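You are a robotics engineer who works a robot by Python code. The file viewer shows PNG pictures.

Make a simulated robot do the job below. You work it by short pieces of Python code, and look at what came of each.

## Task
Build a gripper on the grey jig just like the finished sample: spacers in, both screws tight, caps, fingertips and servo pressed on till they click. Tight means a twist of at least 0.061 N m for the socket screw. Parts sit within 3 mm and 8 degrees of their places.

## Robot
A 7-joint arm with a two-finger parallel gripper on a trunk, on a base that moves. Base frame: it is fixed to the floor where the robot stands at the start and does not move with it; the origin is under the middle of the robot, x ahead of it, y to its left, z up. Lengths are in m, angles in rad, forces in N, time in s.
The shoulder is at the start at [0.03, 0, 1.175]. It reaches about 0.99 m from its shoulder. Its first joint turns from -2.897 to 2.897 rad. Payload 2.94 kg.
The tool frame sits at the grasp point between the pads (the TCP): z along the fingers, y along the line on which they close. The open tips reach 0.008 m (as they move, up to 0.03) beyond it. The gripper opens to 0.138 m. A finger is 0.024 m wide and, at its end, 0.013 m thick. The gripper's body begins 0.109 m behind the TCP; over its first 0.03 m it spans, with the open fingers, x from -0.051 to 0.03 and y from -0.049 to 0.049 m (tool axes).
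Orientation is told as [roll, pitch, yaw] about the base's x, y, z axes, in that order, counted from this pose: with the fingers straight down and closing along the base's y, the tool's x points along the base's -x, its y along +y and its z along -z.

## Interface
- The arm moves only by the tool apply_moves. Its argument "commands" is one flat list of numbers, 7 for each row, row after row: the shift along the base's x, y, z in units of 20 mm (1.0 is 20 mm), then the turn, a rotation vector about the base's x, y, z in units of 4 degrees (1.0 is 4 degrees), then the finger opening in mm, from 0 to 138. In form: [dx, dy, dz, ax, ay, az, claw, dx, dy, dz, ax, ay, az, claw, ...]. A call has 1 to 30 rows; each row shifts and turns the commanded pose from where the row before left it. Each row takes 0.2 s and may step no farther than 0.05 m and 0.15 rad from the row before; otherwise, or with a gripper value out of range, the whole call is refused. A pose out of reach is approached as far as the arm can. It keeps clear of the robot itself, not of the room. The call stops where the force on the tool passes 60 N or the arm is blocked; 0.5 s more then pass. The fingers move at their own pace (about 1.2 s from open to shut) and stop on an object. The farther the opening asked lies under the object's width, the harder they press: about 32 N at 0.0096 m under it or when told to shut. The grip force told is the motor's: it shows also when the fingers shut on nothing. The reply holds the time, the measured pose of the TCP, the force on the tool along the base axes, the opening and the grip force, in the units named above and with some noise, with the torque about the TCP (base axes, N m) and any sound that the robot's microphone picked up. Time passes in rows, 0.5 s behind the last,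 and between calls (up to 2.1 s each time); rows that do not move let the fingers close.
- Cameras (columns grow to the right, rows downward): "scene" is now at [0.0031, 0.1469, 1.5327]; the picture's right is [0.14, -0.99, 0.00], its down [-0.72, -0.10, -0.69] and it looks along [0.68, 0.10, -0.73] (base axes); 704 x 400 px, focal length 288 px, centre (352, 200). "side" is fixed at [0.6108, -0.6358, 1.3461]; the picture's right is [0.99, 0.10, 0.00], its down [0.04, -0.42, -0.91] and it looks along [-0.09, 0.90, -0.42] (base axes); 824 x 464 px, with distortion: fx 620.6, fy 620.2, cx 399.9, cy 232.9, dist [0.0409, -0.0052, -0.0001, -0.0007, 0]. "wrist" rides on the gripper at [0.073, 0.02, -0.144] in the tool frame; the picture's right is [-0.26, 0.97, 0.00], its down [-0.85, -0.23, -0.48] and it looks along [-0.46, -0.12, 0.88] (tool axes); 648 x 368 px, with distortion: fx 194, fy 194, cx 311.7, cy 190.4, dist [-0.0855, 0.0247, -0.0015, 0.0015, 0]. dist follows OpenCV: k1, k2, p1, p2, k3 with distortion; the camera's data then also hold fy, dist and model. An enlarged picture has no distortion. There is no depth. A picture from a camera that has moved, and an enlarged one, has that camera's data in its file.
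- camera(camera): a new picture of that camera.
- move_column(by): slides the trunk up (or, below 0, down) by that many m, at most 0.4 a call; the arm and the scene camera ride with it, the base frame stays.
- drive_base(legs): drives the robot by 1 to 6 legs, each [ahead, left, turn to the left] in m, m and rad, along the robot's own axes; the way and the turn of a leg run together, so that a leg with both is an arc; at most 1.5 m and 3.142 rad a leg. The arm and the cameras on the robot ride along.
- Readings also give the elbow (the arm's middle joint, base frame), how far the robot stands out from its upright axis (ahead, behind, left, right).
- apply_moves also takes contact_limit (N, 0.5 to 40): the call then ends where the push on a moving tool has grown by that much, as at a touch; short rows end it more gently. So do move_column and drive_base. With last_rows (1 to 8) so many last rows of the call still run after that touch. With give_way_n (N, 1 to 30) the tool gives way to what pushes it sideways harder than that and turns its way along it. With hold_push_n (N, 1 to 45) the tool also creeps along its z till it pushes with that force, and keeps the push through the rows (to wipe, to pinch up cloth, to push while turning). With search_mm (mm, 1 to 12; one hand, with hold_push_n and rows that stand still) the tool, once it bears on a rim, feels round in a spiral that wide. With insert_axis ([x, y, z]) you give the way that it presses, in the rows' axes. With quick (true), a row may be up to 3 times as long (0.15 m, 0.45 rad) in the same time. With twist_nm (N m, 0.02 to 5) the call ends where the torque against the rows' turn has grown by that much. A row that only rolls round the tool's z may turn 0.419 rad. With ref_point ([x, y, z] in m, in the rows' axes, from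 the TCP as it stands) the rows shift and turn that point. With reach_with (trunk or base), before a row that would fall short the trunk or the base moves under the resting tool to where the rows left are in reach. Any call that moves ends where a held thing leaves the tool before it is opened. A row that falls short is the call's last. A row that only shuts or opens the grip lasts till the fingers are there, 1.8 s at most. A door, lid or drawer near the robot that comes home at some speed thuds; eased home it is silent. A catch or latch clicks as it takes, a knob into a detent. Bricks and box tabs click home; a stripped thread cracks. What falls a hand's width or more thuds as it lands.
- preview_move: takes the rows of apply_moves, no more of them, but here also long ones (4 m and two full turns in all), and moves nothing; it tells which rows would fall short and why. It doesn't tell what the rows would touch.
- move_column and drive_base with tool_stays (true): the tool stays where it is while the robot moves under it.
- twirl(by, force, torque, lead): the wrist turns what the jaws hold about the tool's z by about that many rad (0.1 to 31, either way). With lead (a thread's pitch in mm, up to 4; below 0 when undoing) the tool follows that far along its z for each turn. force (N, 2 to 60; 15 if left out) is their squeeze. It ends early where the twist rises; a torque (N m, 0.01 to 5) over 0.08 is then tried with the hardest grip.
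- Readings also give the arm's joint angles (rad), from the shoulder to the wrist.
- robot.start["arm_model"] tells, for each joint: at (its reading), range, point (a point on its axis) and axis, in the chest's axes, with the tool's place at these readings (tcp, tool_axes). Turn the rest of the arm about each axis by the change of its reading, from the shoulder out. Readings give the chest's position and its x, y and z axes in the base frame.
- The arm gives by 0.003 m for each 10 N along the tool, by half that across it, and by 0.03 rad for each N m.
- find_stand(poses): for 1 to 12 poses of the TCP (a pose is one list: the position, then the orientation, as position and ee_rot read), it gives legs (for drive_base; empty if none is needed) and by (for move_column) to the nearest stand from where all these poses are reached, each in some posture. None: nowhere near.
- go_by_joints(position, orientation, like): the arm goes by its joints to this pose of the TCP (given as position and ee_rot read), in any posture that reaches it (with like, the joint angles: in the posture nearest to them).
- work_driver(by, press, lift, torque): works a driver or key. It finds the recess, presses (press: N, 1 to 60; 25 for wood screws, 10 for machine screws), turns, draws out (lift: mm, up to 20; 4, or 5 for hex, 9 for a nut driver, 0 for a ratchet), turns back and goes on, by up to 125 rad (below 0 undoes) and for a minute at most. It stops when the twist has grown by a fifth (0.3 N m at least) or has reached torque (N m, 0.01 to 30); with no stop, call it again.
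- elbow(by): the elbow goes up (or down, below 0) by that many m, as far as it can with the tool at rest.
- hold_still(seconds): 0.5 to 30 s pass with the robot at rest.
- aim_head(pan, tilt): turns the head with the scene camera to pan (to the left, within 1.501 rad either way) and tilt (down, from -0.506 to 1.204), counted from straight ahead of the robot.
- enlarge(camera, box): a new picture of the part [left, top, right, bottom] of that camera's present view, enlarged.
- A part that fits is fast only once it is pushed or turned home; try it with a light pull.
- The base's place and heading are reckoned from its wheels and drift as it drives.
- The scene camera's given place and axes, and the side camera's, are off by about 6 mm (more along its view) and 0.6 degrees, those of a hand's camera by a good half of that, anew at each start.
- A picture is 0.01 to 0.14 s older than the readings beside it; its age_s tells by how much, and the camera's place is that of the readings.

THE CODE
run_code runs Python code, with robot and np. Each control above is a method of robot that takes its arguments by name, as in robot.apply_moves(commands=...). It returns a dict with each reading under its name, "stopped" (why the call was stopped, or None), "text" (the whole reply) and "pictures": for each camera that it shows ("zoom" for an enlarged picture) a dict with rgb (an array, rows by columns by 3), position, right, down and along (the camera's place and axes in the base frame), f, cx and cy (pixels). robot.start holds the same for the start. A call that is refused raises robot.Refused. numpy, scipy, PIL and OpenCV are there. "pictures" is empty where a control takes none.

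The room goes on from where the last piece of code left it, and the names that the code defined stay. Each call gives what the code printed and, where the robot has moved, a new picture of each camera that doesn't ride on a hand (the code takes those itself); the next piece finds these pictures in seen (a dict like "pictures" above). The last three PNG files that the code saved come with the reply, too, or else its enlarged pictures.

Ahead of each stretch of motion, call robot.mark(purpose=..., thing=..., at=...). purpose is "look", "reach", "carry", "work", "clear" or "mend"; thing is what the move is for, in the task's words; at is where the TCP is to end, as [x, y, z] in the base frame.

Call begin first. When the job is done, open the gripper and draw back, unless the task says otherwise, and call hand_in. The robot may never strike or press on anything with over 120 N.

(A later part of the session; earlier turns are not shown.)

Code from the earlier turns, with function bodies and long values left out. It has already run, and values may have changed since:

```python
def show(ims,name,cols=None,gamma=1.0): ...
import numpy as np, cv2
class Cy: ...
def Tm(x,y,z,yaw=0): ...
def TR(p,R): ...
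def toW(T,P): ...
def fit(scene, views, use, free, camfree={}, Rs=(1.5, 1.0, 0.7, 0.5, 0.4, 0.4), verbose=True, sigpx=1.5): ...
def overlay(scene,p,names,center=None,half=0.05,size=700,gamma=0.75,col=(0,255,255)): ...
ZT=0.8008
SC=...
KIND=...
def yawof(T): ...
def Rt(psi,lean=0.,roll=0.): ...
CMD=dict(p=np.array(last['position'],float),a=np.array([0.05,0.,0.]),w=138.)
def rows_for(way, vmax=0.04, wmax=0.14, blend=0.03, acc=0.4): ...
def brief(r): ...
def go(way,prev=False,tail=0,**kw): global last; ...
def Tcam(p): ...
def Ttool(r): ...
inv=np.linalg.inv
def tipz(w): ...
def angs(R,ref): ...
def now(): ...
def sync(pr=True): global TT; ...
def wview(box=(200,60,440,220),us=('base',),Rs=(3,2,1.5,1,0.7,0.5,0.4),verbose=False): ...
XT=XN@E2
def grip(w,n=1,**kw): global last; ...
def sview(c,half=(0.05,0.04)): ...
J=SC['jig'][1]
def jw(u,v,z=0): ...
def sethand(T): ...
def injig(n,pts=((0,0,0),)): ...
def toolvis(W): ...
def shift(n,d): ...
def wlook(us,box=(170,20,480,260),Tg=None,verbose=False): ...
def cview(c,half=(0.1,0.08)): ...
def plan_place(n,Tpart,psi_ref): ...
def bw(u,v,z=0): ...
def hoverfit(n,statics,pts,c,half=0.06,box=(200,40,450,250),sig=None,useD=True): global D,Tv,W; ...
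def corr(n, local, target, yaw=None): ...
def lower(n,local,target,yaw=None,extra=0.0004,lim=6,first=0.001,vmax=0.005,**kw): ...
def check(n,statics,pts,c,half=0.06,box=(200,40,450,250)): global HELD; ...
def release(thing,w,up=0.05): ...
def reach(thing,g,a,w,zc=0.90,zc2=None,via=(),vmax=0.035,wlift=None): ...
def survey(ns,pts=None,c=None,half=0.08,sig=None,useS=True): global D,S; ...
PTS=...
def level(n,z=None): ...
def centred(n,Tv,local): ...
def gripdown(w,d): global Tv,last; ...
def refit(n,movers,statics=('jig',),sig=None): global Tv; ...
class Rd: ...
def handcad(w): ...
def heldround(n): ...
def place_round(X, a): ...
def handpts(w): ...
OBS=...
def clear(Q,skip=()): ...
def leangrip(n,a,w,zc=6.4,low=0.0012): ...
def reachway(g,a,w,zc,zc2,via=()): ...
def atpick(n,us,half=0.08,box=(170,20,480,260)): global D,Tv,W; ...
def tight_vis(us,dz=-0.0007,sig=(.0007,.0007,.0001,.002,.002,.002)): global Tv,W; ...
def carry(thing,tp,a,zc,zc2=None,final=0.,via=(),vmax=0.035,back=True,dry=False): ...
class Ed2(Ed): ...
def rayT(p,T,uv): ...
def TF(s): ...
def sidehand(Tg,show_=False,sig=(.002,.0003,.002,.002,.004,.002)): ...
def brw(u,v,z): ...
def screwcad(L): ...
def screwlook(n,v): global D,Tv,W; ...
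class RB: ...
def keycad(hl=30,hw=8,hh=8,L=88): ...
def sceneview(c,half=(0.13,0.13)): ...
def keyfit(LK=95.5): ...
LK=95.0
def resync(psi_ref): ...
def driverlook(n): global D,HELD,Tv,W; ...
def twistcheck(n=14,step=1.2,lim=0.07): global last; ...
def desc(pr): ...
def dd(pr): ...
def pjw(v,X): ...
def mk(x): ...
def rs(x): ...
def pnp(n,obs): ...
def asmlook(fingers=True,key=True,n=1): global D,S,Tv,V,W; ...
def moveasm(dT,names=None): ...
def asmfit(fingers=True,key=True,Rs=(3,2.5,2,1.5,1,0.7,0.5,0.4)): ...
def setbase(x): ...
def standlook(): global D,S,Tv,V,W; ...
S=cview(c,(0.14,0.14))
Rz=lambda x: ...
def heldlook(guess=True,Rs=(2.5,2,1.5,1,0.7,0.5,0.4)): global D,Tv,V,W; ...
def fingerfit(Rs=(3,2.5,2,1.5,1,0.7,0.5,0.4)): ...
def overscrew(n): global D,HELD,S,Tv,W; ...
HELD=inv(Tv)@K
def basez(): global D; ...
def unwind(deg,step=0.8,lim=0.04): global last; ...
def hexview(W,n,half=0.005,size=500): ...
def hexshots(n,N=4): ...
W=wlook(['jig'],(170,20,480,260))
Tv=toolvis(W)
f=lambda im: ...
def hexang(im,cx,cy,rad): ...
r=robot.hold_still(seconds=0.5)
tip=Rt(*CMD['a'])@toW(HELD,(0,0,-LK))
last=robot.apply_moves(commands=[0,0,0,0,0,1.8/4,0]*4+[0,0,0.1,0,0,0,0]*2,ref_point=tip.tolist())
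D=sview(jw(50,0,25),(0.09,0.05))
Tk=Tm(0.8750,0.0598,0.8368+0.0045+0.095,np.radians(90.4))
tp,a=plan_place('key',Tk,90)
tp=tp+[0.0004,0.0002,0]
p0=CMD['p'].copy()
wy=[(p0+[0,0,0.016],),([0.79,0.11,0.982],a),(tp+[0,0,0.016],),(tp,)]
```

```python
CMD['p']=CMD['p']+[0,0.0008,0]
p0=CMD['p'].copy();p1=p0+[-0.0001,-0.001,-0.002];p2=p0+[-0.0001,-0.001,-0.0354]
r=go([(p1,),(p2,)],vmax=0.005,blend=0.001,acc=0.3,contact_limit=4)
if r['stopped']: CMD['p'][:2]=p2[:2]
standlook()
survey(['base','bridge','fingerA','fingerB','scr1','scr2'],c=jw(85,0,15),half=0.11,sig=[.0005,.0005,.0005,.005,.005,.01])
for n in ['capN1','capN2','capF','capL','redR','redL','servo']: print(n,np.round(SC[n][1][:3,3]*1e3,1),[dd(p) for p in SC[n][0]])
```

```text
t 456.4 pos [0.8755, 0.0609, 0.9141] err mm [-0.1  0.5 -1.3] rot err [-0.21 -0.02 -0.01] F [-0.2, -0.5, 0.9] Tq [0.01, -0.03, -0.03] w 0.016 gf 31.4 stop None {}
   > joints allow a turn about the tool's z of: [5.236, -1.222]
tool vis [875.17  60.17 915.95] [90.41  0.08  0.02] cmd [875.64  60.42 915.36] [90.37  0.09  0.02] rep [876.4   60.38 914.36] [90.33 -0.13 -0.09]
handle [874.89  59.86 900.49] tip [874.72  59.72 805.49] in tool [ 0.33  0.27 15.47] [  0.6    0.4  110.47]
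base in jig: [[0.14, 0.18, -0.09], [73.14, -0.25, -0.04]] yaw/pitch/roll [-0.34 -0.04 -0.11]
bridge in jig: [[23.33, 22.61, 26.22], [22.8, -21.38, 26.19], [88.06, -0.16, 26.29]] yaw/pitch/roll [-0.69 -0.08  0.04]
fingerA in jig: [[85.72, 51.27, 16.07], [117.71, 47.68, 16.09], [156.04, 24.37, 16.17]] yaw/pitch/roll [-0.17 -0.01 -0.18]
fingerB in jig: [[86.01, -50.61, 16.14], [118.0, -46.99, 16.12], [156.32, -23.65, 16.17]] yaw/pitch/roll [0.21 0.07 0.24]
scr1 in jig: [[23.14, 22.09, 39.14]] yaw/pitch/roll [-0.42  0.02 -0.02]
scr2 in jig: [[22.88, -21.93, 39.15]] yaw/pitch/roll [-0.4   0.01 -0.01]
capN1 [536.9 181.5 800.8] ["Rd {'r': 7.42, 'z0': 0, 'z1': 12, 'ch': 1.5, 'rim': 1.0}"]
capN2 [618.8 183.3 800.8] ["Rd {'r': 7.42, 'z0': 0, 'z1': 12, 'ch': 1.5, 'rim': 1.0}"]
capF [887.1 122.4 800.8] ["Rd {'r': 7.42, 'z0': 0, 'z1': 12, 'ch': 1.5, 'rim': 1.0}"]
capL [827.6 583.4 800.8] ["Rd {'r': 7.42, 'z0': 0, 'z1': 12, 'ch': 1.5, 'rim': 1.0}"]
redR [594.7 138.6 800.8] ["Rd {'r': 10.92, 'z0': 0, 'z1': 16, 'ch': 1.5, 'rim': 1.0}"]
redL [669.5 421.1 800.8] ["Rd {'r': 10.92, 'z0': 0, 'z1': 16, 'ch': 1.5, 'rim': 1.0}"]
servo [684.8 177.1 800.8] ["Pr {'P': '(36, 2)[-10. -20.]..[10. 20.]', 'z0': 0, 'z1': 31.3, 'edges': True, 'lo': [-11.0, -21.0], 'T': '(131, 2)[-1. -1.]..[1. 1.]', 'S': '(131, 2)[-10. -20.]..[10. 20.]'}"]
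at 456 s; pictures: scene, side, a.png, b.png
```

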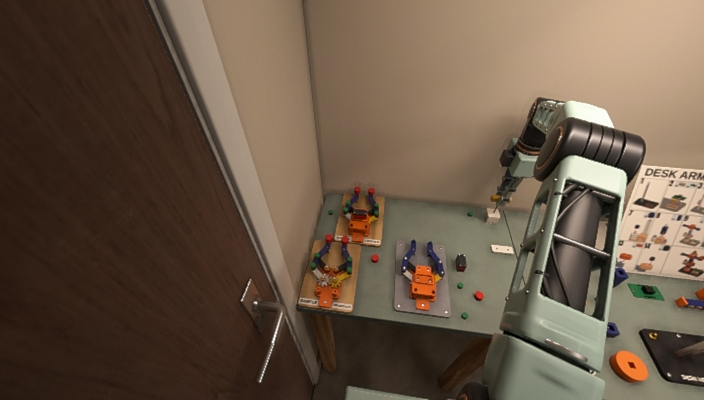

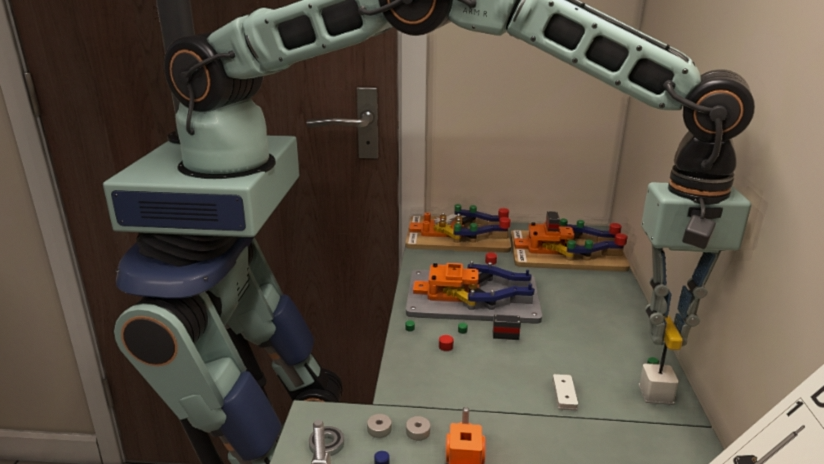

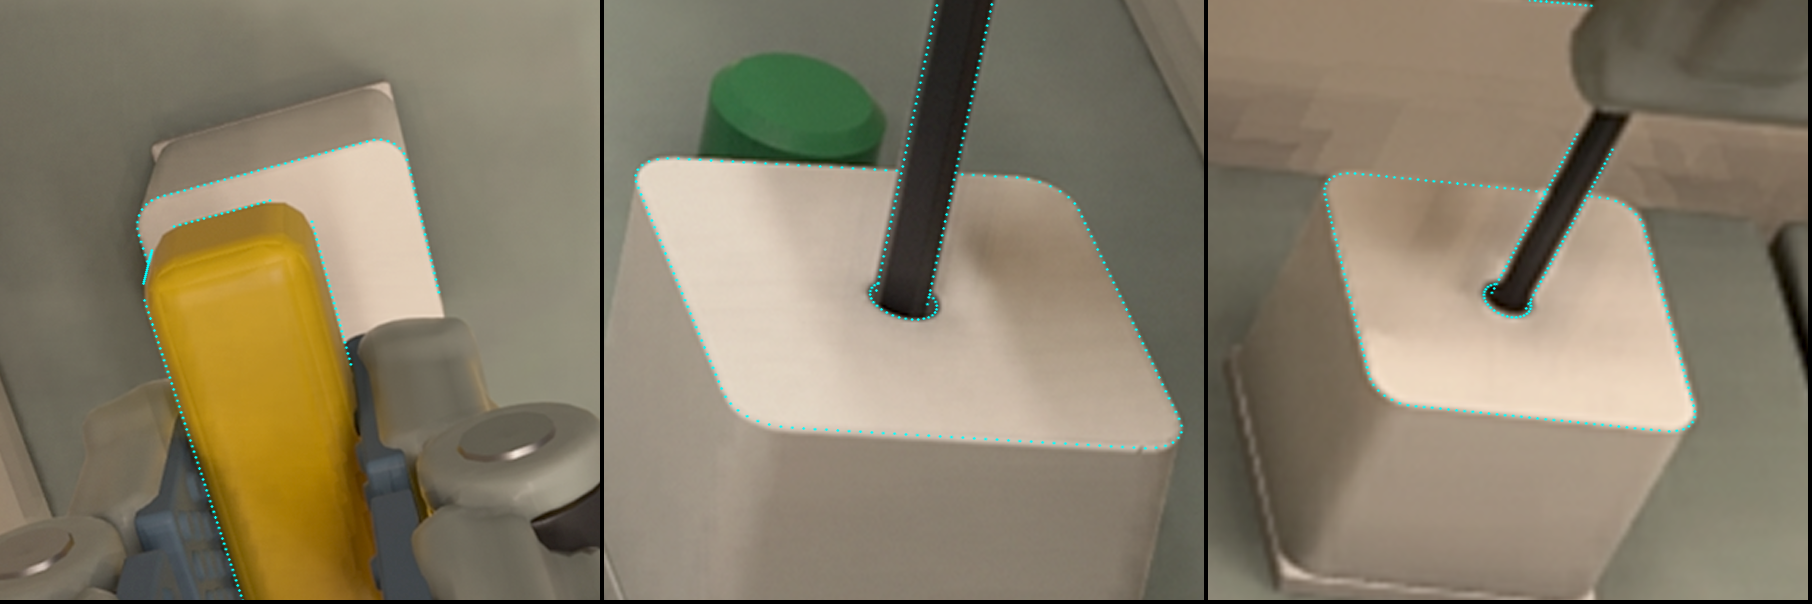

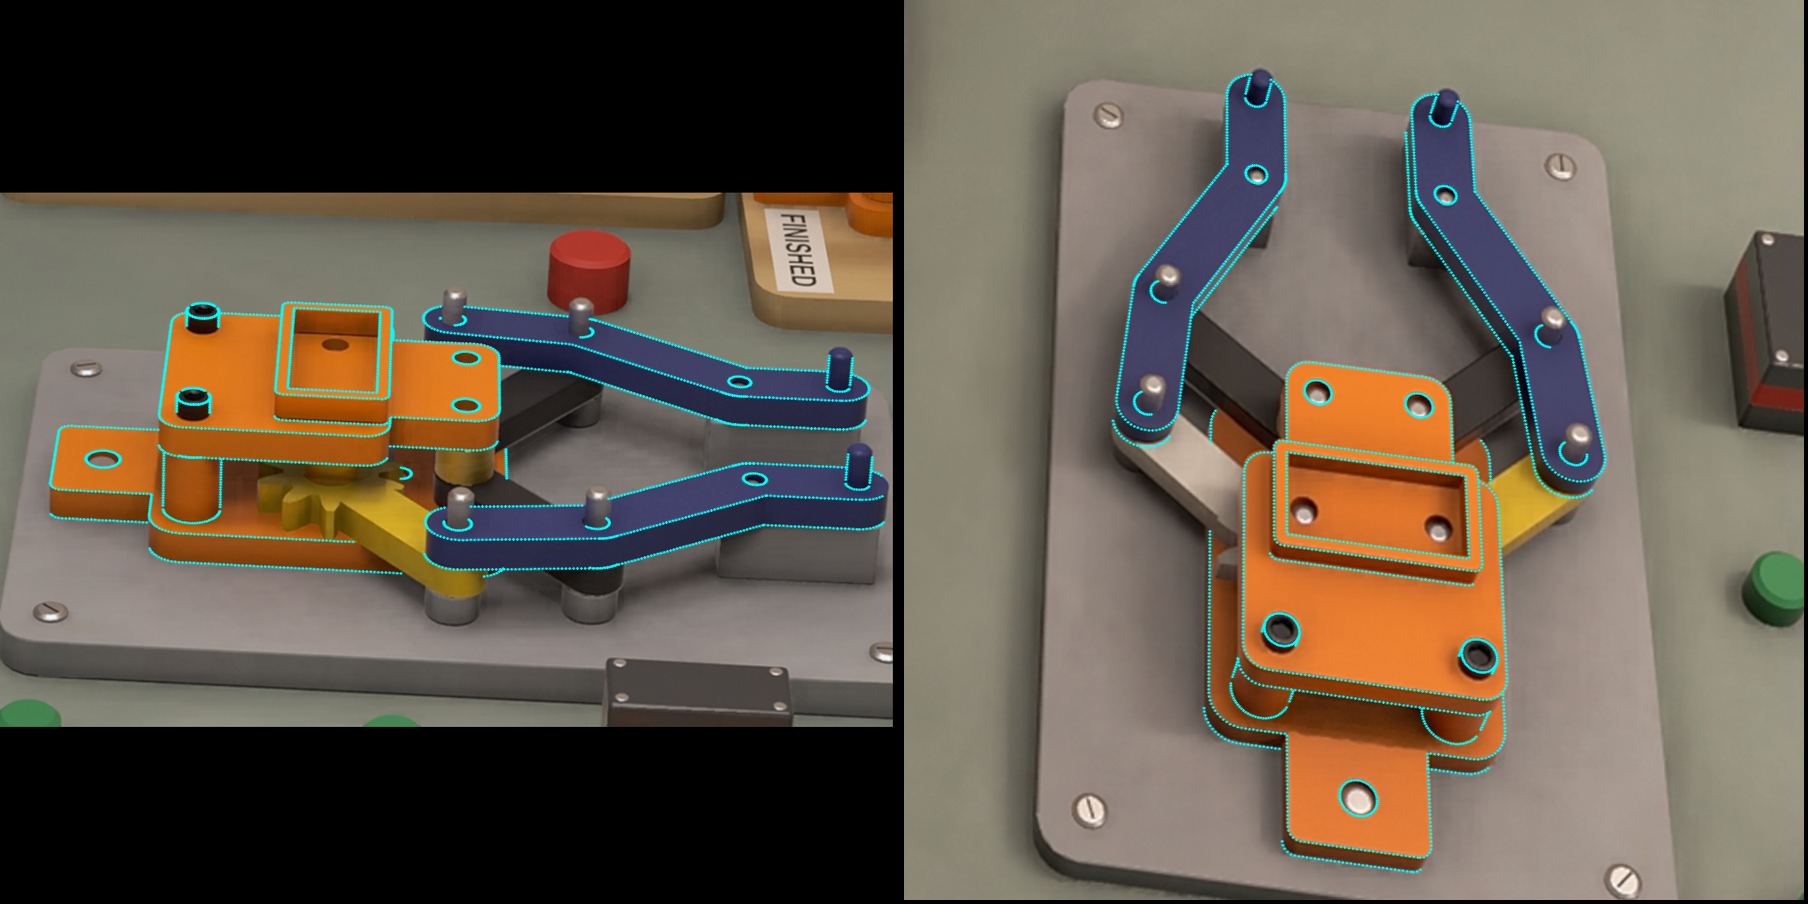

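```python
PINS={'pL1':(85.7,51.2),'pL2':(117.7,47.6),'pR1':(86.0,-50.6),'pR2':(118,-47.0)}
for k,(u,v) in PINS.items():
    SC[k]=([Cy(0,0,2.8,0,8.1,1.5,wt=1.0,wb=0.0)],J@Tm(u*1e-3,v*1e-3,0.024));KIND[k]='cap'
for n in ['yellow','white','linkR','linkL']: SC[n]=([p for p in SC[n][0] if type(p).__name__!='Cy'],SC[n][1])
ns=list(PINS)
fit(SC,{'D':D,'S':S},{'D':ns,'S':ns},{n:[.001,.001,0,0,0,0] for n in ns},{},Rs=(1.5,1,0.7,0.5,0.4),verbose=False)
for n in ns: injig(n)
show([overlay(SC,D,ns,jw(102,0,28),0.035,800),overlay(SC,S,ns,jw(102,0,28),0.07,800)],'a.png')
OBS['key']=(0.8665,0.8835,0.030,0.0895,0.891,0.909);OBS['shaft']=(0.872,0.878,0.057,0.063,0.8,0.9)
def cl(p,a,w):
    X=toW(TR(p,Rt(*a)),handpts2(w));d={'wallx':0.933-X[:,0].max(),'table':X[:,2].min()-ZT}
    for k in ('key','shaft','keyblock'):
        b=OBS[k];lo=np.array(b[::2]);hi=np.array(b[1::2]);d[k]=np.linalg.norm(np.maximum(0,np.maximum(lo-X,X-hi)),axis=1).min()
    return d
def handpts2(w):
    h=w/2;tz=tipz(w)*1e3;P=[]
    def box(x0,x1,y0,y1,z0,z1):
        g=np.meshgrid(*[np.linspace(a,b,max(2,int(abs(b-a)/4)+1)) for a,b in ((x0,x1),(y0,y1),(z0,z1))]);P.append(np.stack([x.ravel() for x in g],1))
    for s in (1,-1):
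        box(-12.5,12.5,s*h,s*(h+13.5),tz-28,tz);box(-15,15,s*h,s*(h+24),tz-88,tz-28);box(-13,13,s*20,s*max(h+24,42),-110,tz-88)
    box(-31,31,-52,52,-185,-109);box(-52,-31,-22,22,-165,-112);box(55,98,0,42,-180,-135)
    for z,r in ((-200,36),(-235,42),(-272,52),(-310,45)):
        P.append(np.array([(r*np.cos(a),r*np.sin(a),z) for a in np.arange(0,6.28,0.2)]))
    return np.concatenate(P)
for psi in (-60,-50,-40,-30,-20,0,20,30,40,50,60):
    for lean in (6,9,12):
        a=(psi,lean,0);g=leangrip('capF',a,15,zc=7,low=0.0019);d=cl(g,a,23)
        print(psi,lean,{k:round(v*1e3,1) for k,v in d.items()})
```

```text
pL1 in jig: [[85.98, 50.97, 24.0]] yaw/pitch/roll [-0.  0.  0.]
pL2 in jig: [[117.58, 47.8, 24.0]] yaw/pitch/roll [-0.  0.  0.]
pR1 in jig: [[86.31, -50.36, 24.0]] yaw/pitch/roll [-0.  0.  0.]
pR2 in jig: [[118.45, -46.39, 24.0]] yaw/pitch/roll [-0.  0.  0.]
-60 6 {'wallx': np.float64(-7.5), 'table': np.float64(1.6), 'key': np.float64(11.9), 'shaft': np.float64(32.3), 'keyblock': np.float64(12.8)}
-60 9 {'wallx': np.float64(-3.9), 'table': np.float64(1.6), 'key': np.float64(16.0), 'shaft': np.float64(33.7), 'keyblock': np.float64(14.1)}
-60 12 {'wallx': np.float64(-0.2), 'table': np.float64(1.6), 'key': np.float64(20.1), 'shaft': np.float64(35.2), 'keyblock': np.float64(15.4)}
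-50 6 {'wallx': np.float64(-4.7), 'table': np.float64(1.6), 'key': np.float64(5.9), 'shaft': np.float64(27.3), 'keyblock': np.float64(9.0)}
-50 9 {'wallx': np.float64(-0.0), 'table': np.float64(1.6), 'key': np.float64(9.9), 'shaft': np.float64(28.6), 'keyblock': np.float64(10.1)}
-50 12 {'wallx': np.float64(4.7), 'table': np.float64(1.6), 'key': np.float64(14.1), 'shaft': np.float64(29.9), 'keyblock': np.float64(11.3)}
-40 6 {'wallx': np.float64(-0.4), 'table': np.float64(1.6), 'key': np.float64(1.4), 'shaft': np.float64(24.2), 'keyblock': np.float64(6.2)}
-40 9 {'wallx': np.float64(5.2), 'table': np.float64(1.6), 'key': np.float64(4.5), 'shaft': np.float64(25.1), 'keyblock': np.float64(7.1)}
-40 12 {'wallx': np.float64(10.9), 'table': np.float64(1.6), 'key': np.float64(8.1), 'shaft': np.float64(26.1), 'keyblock': np.float64(8.1)}
-30 6 {'wallx': np.float64(2.6), 'table': np.float64(1.6), 'key': np.float64(0.0), 'shaft': np.float64(21.0), 'keyblock': np.float64(4.4)}
-30 9 {'wallx': np.float64(9.2), 'table': np.float64(1.6), 'key': np.float64(0.5), 'shaft': np.float64(23.1), 'keyblock': np.float64(5.1)}
-30 12 {'wallx': np.float64(15.9), 'table': np.float64(1.6), 'key': np.float64(3.3), 'shaft': np.float64(23.9), 'keyblock': np.float64(5.9)}
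-20 6 {'wallx': np.float64(3.3), 'table': np.float64(1.6), 'key': np.float64(0.0), 'shaft': np.float64(18.5), 'keyblock': np.float64(3.8)}
-20 9 {'wallx': np.float64(10.4), 'table': np.float64(1.6), 'key': np.float64(0.0), 'shaft': np.float64(20.0), 'keyblock': np.float64(4.2)}
-20 12 {'wallx': np.float64(17.7), 'table': np.float64(1.6), 'key': np.float64(0.0), 'shaft': np.float64(22.0), 'keyblock': np.float64(4.8)}
0 6 {'wallx': np.float64(8.6), 'table': np.float64(1.6), 'key': np.float64(0.0), 'shaft': np.float64(17.4), 'keyblock': np.float64(5.9)}
0 9 {'wallx': np.float64(16.2), 'table': np.float64(1.6), 'key': np.float64(0.0), 'shaft': np.float64(17.4), 'keyblock': np.float64(5.9)}
0 12 {'wallx': np.float64(23.9), 'table': np.float64(1.6), 'key': np.float64(0.0), 'shaft': np.float64(17.4), 'keyblock': np.float64(5.9)}
20 6 {'wallx': np.float64(3.3), 'table': np.float64(1.6), 'key': np.float64(0.0), 'shaft': np.float64(12.4), 'keyblock': np.float64(1.8)}
20 9 {'wallx': np.float64(10.4), 'table': np.float64(1.6), 'key': np.float64(0.0), 'shaft': np.float64(10.5), 'keyblock': np.float64(1.2)}
20 12 {'wallx': np.float64(17.7), 'table': np.float64(1.6), 'key': np.float64(0.0), 'shaft': np.float64(8.8), 'keyblock': np.float64(0.6)}
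30 6 {'wallx': np.float64(2.6), 'table': np.float64(1.6), 'key': np.float64(0.0), 'shaft': np.float64(15.5), 'keyblock': np.float64(1.5)}
30 9 {'wallx': np.float64(9.2), 'table': np.float64(1.6), 'key': np.float64(0.0), 'shaft': np.float64(10.8), 'keyblock': np.float64(0.7)}
30 12 {'wallx': np.float64(15.9), 'table': np.float64(1.6), 'key': np.float64(0.0), 'shaft': np.float64(6.7), 'keyblock': np.float64(0.0)}
40 6 {'wallx': np.float64(-0.4), 'table': np.float64(1.6), 'key': np.float64(1.3), 'shaft': np.float64(21.8), 'keyblock': np.float64(2.4)}
40 9 {'wallx': np.float64(5.2), 'table': np.float64(1.6), 'key': np.float64(0.0), 'shaft': np.float64(17.3), 'keyblock': np.float64(1.4)}
40 12 {'wallx': np.float64(10.9), 'table': np.float64(1.6), 'key': np.float64(0.0), 'shaft': np.float64(12.2), 'keyblock': np.float64(0.3)}
50 6 {'wallx': np.float64(-4.7), 'table': np.float64(1.6), 'key': np.float64(4.2), 'shaft': np.float64(27.6), 'keyblock': np.float64(7.2)}
50 9 {'wallx': np.float64(-0.0), 'table': np.float64(1.6), 'key': np.float64(0.4), 'shaft': np.float64(23.3), 'keyblock': np.float64(5.6)}
50 12 {'wallx': np.float64(4.7), 'table': np.float64(1.6), 'key': np.float64(0.0), 'shaft': np.float64(18.2), 'keyblock': np.float64(4.0)}
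60 6 {'wallx': np.float64(-7.5), 'table': np.float64(1.6), 'key': np.float64(7.0), 'shaft': np.float64(32.3), 'keyblock': np.float64(12.7)}
60 9 {'wallx': np.float64(-3.9), 'table': np.float64(1.6), 'key': np.float64(3.5), 'shaft': np.float64(28.0), 'keyblock': np.float64(11.1)}
60 12 {'wallx': np.float64(-0.2), 'table': np.float64(1.6), 'key': np.float64(3.1), 'shaft': np.float64(22.6), 'keyblock': np.float64(9.2)}
at 456 s; pictures: a.png
```

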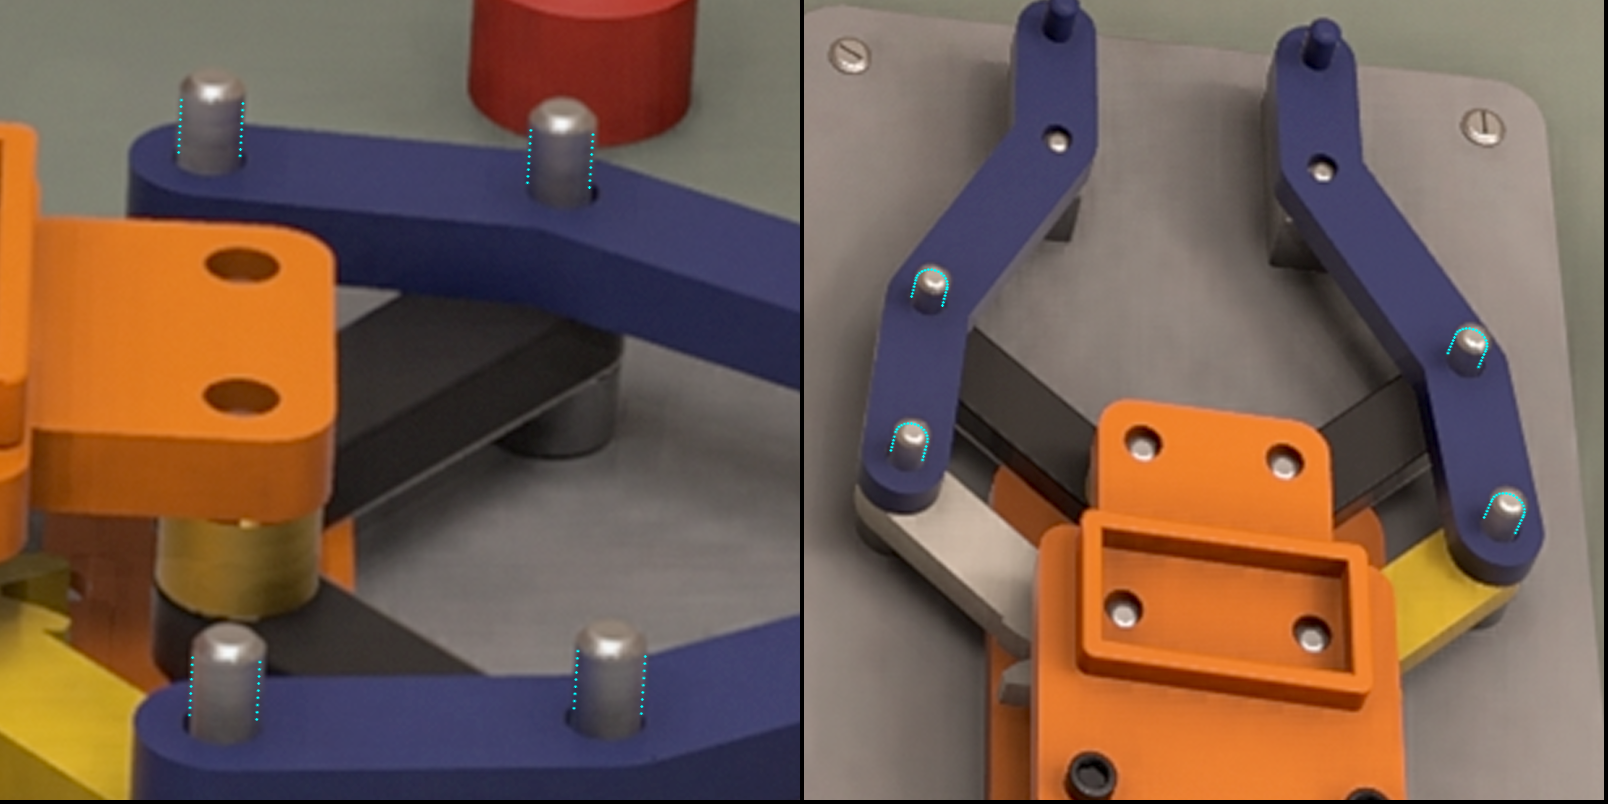

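```python
def clway(wy,skip0=0,**kw):
    Q=rows_for(wy,**kw)[1];best={}
    Qd=np.concatenate([np.linspace(a,b,3,endpoint=False) for a,b in zip(Q[:-1],Q[1:])]+[Q[-1:]])
    for i,q in enumerate(Qd[skip0*3:]):
        for k,v in cl(q[:3],q[3:6],q[6]).items():
            if v<best.get(k,(9,))[0]: best[k]=(v,i/3+skip0)
    print(len(Q),{k:(round(float(v[0])*1e3,1),round(v[1],1)) for k,v in best.items()})
a=(-45,13,0);g=leangrip('capF',a,15,zc=7.5,low=0.0019);back=-Rt(*a)[:,2];print(g,cl(g,a,23))
w0=CMD['w'];CMD['w']=28.;p0=CMD['p'].copy()
wy=[(p0+[0,0,0.042],),([0.850,0.105,0.960],(60,3,0),26),(g+back*(0.94-g[2])/back[2],a,23),(g,)]
clway(wy,3,vmax=0.035,blend=0.02);go(wy,prev=True,vmax=0.035,blend=0.02);CMD['w']=w0
```

```text
[0.8829 0.1266 0.8343] {'wallx': np.float64(0.009348653891633862), 'table': np.float64(0.0015713319351153832), 'key': np.float64(0.012400728614944448), 'shaft': np.float64(0.02809964520955229), 'keyblock': np.float64(0.009867086204407141)}
24 {'wallx': (9.3, 23.0), 'table': (1.6, 23.0), 'key': (12.3, 20.3), 'shaft': (28.0, 3.0), 'keyblock': (9.9, 23.0)}
23 rows every row is in reach
at 456 s; pictures: scene, side
```

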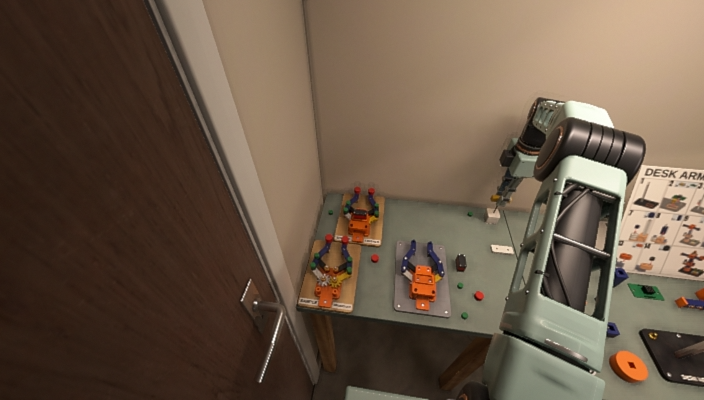

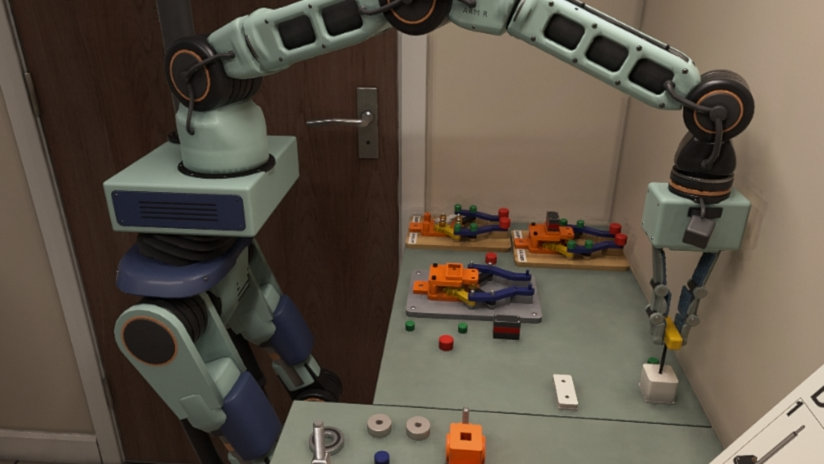

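```python
robot.mark(purpose='clear',thing='hex key',at=(CMD['p']+[0,0,0.04]).tolist());grip(28)
robot.mark(purpose='reach',thing='cap',at=g.tolist())
go(wy,tail=2,vmax=0.035,blend=0.02)
atpick('capF',['block'],half=0.05)
```

```text
t 457.2 pos [0.8755, 0.061, 0.9141] err mm [-0.1  0.6 -1.3] rot err [-0.21 -0.13 -0.01] F [0.7, -0.4, 0.7] Tq [0.0, 0.04, 0.02] w 0.0285 gf 0.1 stop None {'mean force': [0.19, 0.05, -0.07]}
   > mean force: [0.19, 0.05, -0.07]
   > joints allow a turn about the tool's z of: [5.236, -1.222]
t 462.7 pos [0.8819, 0.1281, 0.8343] err mm [-1.   1.5  0. ] rot err [0.04 0.04 0.42] F [-0.1, -0.4, 0.5] Tq [0.02, -0.01, 0.02] w 0.023 gf 0.0 stop None {'mean force': [-0.25, -0.09, -0.37]}
   > mean force: [-0.25, -0.09, -0.37]
   > joints allow a turn about the tool's z of: [2.967, -4.189]
tool vis [882.29 127.87 834.98] [-44.84  13.08   0.02] cmd [882.86 126.6  834.29] [-45.  13.   0.] rep [882.98 127.52 835.69] [-44.65  13.03  -0.09]
part in tool [ 0.63 -0.52 34.95] mid [-0.73 -0.52 29.1 ] tip low corner z 2.25
at 463 s; pictures: scene, side, a.png
```

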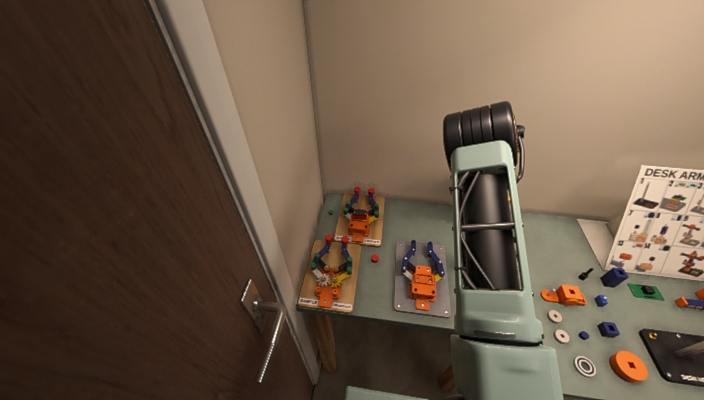

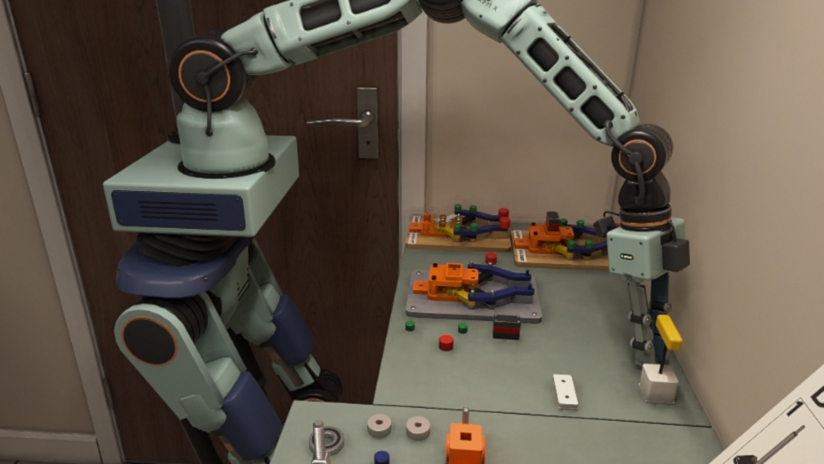

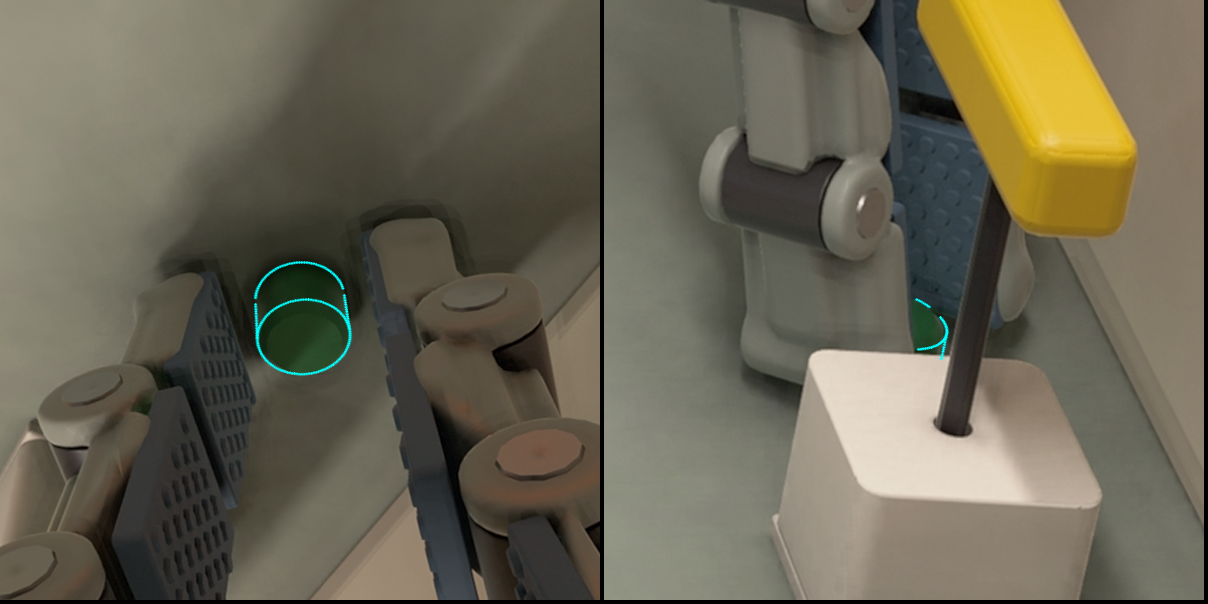

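```python
gripdown(6,[0.0,-0.0006,-0.0010])
HELD=heldround('capF');print(np.round(HELD[:3,3]*1e3,2))
a=(0,13,0);pin=SC['pR2'][1][:3,3];tp=place_round(pin+[0,0,0.0081+0.003],a)
p0=CMD['p'].copy();b=-Rt(*CMD['a'])[:,2]
wy=[(p0+b*0.05,),([0.80,0.19,0.905],(-25,13,0)),([tp[0],tp[1],0.905],a),(tp,)]
clway(wy,vmax=0.035,blend=0.02)
robot.mark(purpose='carry',thing='cap onto the right front link pin',at=(tp-[0,0,0.011]).tolist())
go(wy,tail=2,vmax=0.035,blend=0.02)
rsig=globals().get('rsig',[.001,.001,.001,.03,.03,0]);print(rsig)
STAT=['jig','base','bridge','fingerA','fingerB']
T=hoverfit('capF',STAT,((0,0,0),(0,0,12)),pin+[0,0,0.008],half=0.03,sig=rsig)
```

```text
t 464.0 pos [0.8828, 0.1277, 0.8321] err mm [-0.1  1.7 -1.2] rot err [ 0.12 -0.04 -0.01] F [-0.2, -0.3, -0.5] Tq [0.0, -0.03, 0.02] w 0.0143 gf 26.0 stop None {'mean force': [-0.09, -0.02, 0.42]}
   > mean force: [-0.09, -0.02, 0.42]
   > joints allow a turn about the tool's z of: [2.967, -4.189]
[ 0.82 -0.   33.88]
12 {'wallx': (9.3, 0.0), 'table': (1.5, 0.0), 'key': (14.9, 0.0), 'shaft': (33.4, 0.0), 'keyblock': (15.4, 0.0)}
t 466.7 pos [0.6585, 0.2425, 0.8787] err mm [ 0.8  0.4 -0.4] rot err [0.39 0.05 0.03] F [-0.6, 0.1, -0.3] Tq [0.0, 0.0, 0.0] w 0.0143 gf 25.3 stop None {'mean force': [0.14, 0.19, -0.6]}
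   > mean force: [0.14, 0.19, -0.6]
   > joints allow a turn about the tool's z of: [4.363, -4.189]
[0.002, 0.002, 0.002, 0.03, 0.03, 0]
   capF d mm [ 0.77  0.   -0.96] deg [ 0.15 -0.41  0.  ] | sd [0.57 0.18 0.74] [0.65 0.51 0.  ]
   W d mm [ 0.   -0.01  0.  ] deg [ 0.  0. -0.] | sd [0.07 0.08 0.06] [0.03 0.03 0.01]
capF in jig: [[118.21, -46.29, 34.76], [118.18, -46.36, 46.76]] yaw/pitch/roll [44.37 -0.3   0.11]
tool vis [656.76 242.05 879.74] [-0.1  12.81  0.16] cmd [657.66 242.05 879.09] [ 0. 13.  0.] rep [657.53 242.69 878.85] [-0.12 12.81  0.36]
at 467 s; pictures: scene, side, a.png
```

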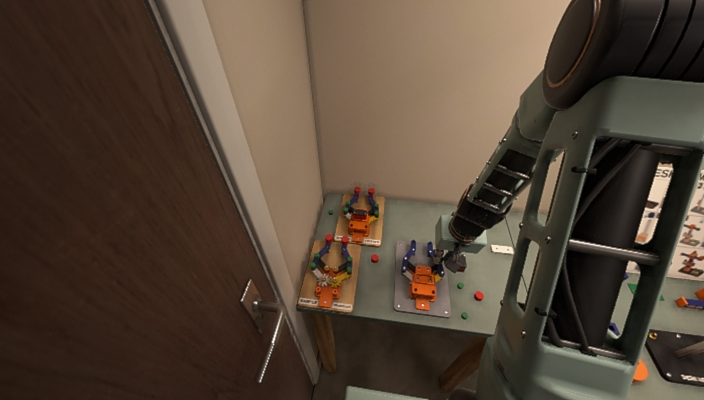

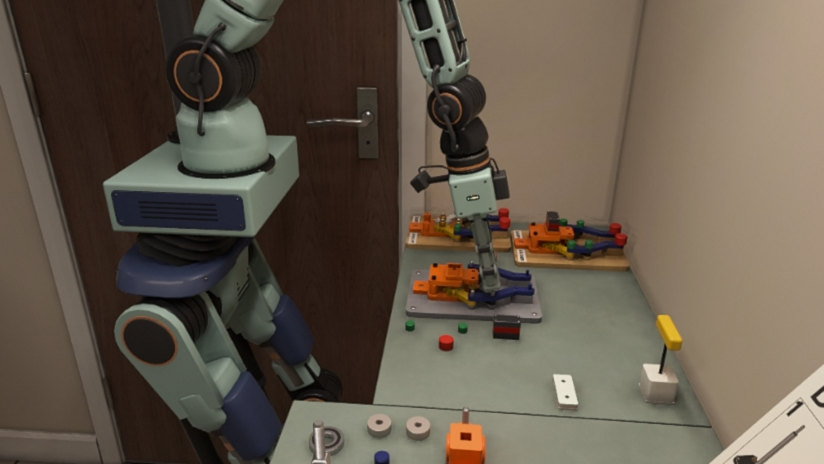

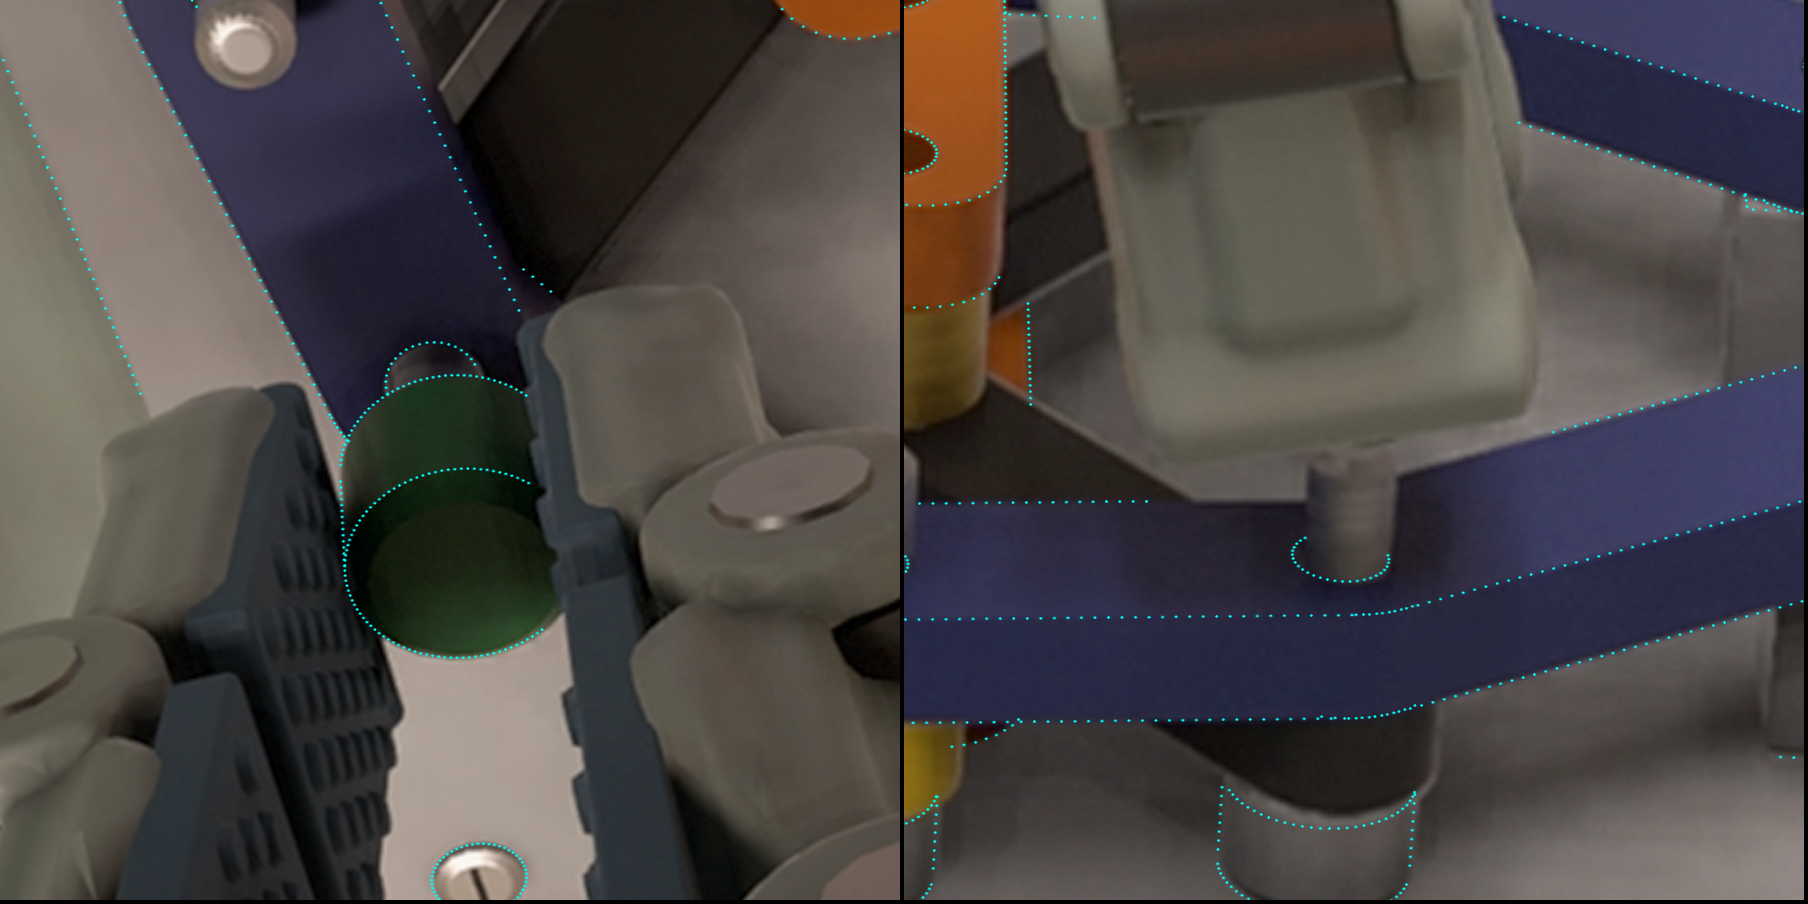

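```python
HELD=inv(Tv)@SC['capF'][1]
pin=SC['pR2'][1][:3,3];c=SC['capF'][1][:3,3];d=pin-c;d[0]+=0.0001;print(d)
p0=CMD['p'].copy();pseat=p0+d
robot.mark(purpose='work',thing='cap onto the right front link pin',at=pseat.tolist())
r=go([(p0+[d[0],d[1],-0.001],),(pseat,)],vmax=0.003,blend=0.0007,acc=0.3,contact_limit=5)
if r['stopped']: CMD['p'][:2]=pseat[:2]
print('above seat',(np.array(r['position'])-pseat)*1e3)
def capcheck(n,pin,half=0.03,sig=None):
    global W,D,Tv
    Tg=TR(CMD['p'],Rt(*CMD['a']));SC[n]=(SC[n][0],Tg@HELD)
    W=wlook(STAT,(200,40,450,250),Tg);Tv=Tcam(W)@inv(XT);SC[n]=(SC[n][0],Tv@HELD);injig(n)
    c=SC[pin][1][:3,3]+[0,0,0.004];D=sview(c,(0.06,0.04))
    fit(SC,{'W':W,'D':D},{'W':[n],'D':[n]},{n:[.0005,.0005,.002,.03,.03,0] if sig is None else sig},{},Rs=(1.5,1,0.7,0.5,0.4,0.4),verbose=False)
    injig(n,((0,0,0),(0,0,12)));Tv=toolvis(W)
    show([overlay(SC,W,[n]+STAT,c,half,800),overlay(SC,D,[n]+STAT,c,half,800)],'a.png')
capcheck('capF','pR2')
```

```text
[ 0.0003 -0.0001 -0.0108]
t 468.4 pos [0.6593, 0.243, 0.8685] err mm [1.3 1.  0.2] rot err [0.39 0.05 0.03] F [0.0, 0.1, 0.8] Tq [0.02, 0.0, 0.0] w 0.0143 gf 25.1 stop None {}
   > joints allow a turn about the tool's z of: [4.363, -4.189]
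above seat [1.2926 1.0407 0.1712]
capF in jig: [[119.14, -46.29, 24.03]] yaw/pitch/roll [44.43 -0.41  0.24]
capF in jig: [[119.15, -46.48, 23.82], [119.24, -46.41, 35.82]] yaw/pitch/roll [44.43  0.52  0.08]
tool vis [657.71 241.96 869.01] [-0.08 12.79  0.33] cmd [658.01 241.96 868.33] [ 0. 13.  0.] rep [656.81 242.12 869.56] [-0.06 12.75  0.29]
at 468 s; pictures: scene, side, a.png
```

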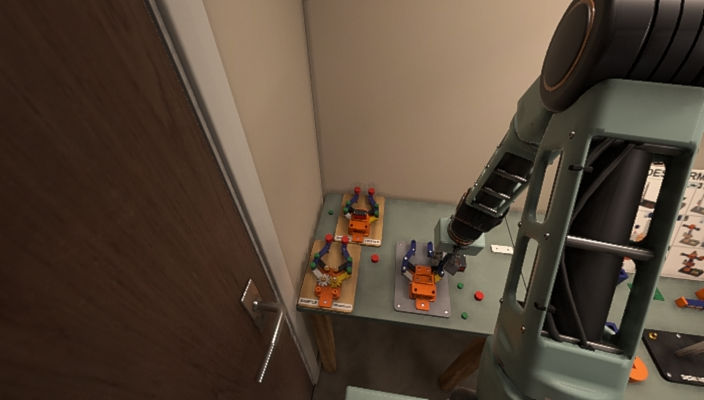

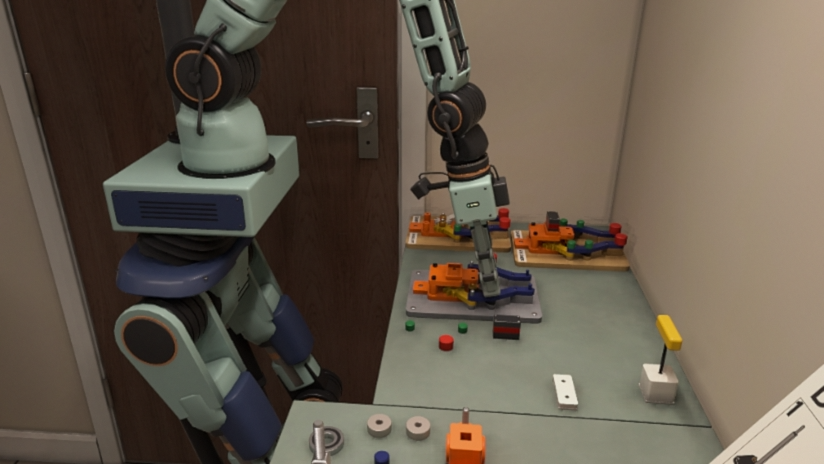

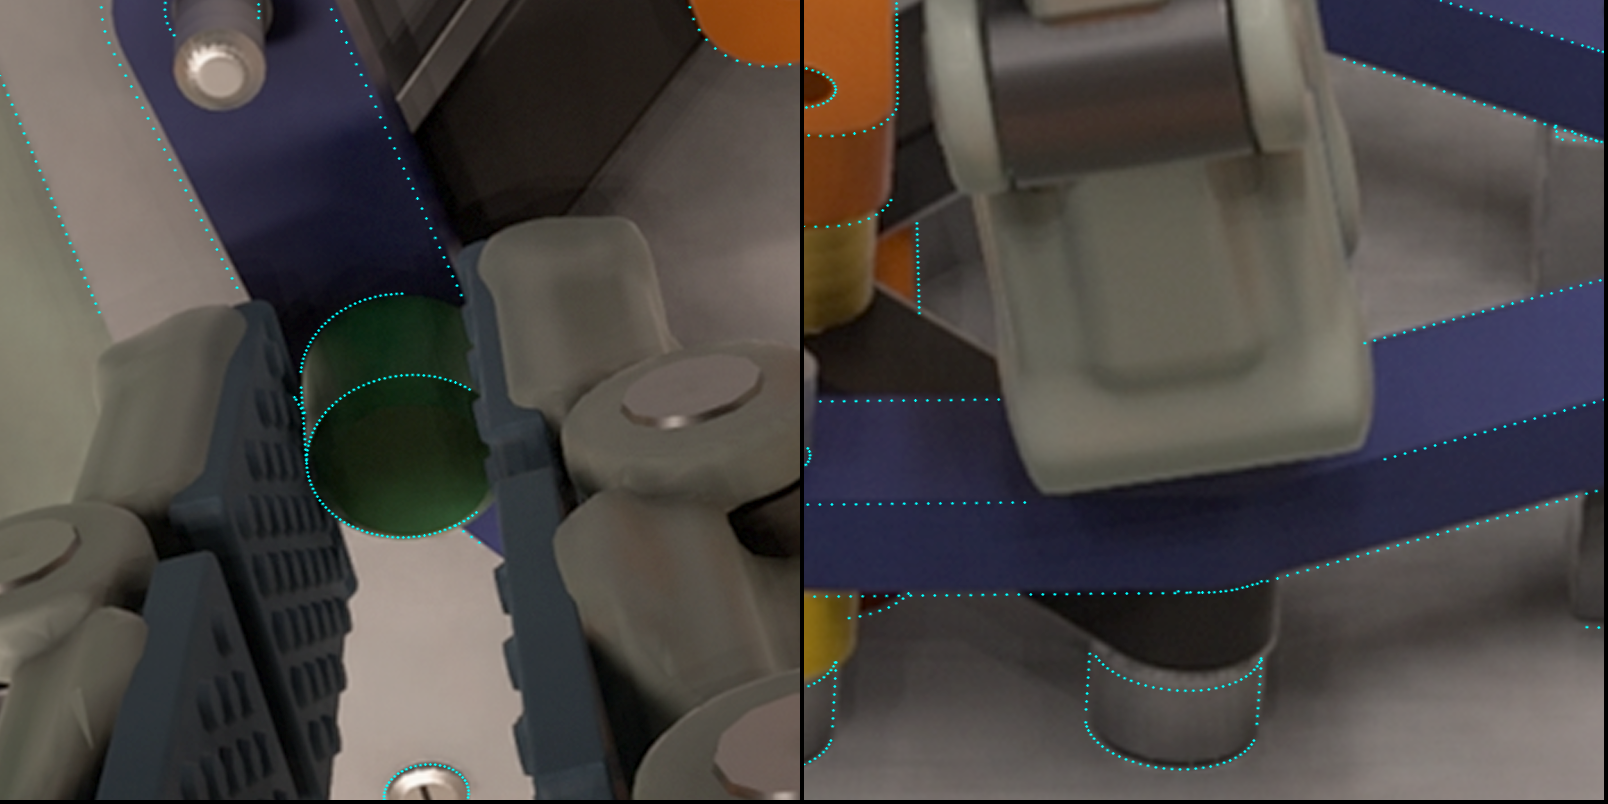

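```python
p0=CMD['p'].copy()
r=go([(p0-[0,0,0.0075],)],vmax=0.0012,acc=0.5,contact_limit=20)
print(r['text'])
```

```text
t 470.2 pos [0.6593, 0.2413, 0.8667] err mm [ 1.3 -0.7  5.9] rot err [ 0.22 -0.41  0.11] F [-1.3, 0.3, 16.2] Tq [0.0, -0.09, 0.01] w 0.014 gf 25.6 stop None {}
   > joints allow a turn about the tool's z of: [4.363, -4.189]
   > heard: snap
t: 470.2
position: [0.6593, 0.2413, 0.8667]
ee_rot: [0.004, -0.234, 0.001]
force: [-1.3, 0.3, 16.2]
wrist_torque: [0.0, -0.09, 0.01]
gripper_width: 0.014
grasp_force: 25.6
joint angles: [0.119, 0.588, 0.014, 2.258, 0.305, 0.066, -0.41]
elbow: [0.4614, 0.2515, 1.4554]
joints allow a turn about the tool's z of: [4.363, -4.189]
trunk travel left (down, up): [-0.395, 0.058]
robot x, y, heading: [0.2057, 0.2799, -0.002]
stands out: [0.474, 0.283, 0.283, 0.283]
chest position: [0.2054, 0.2799, 1.1743]
chest axes: [[1.0, 0.0005, 0.0014], [-0.0005, 1.0, -0.0001], [-0.0014, 0.0001, 1.0]]
head pan, tilt: [0.143, 0.813]
heard: snap
at 470 s; pictures: scene, side
```

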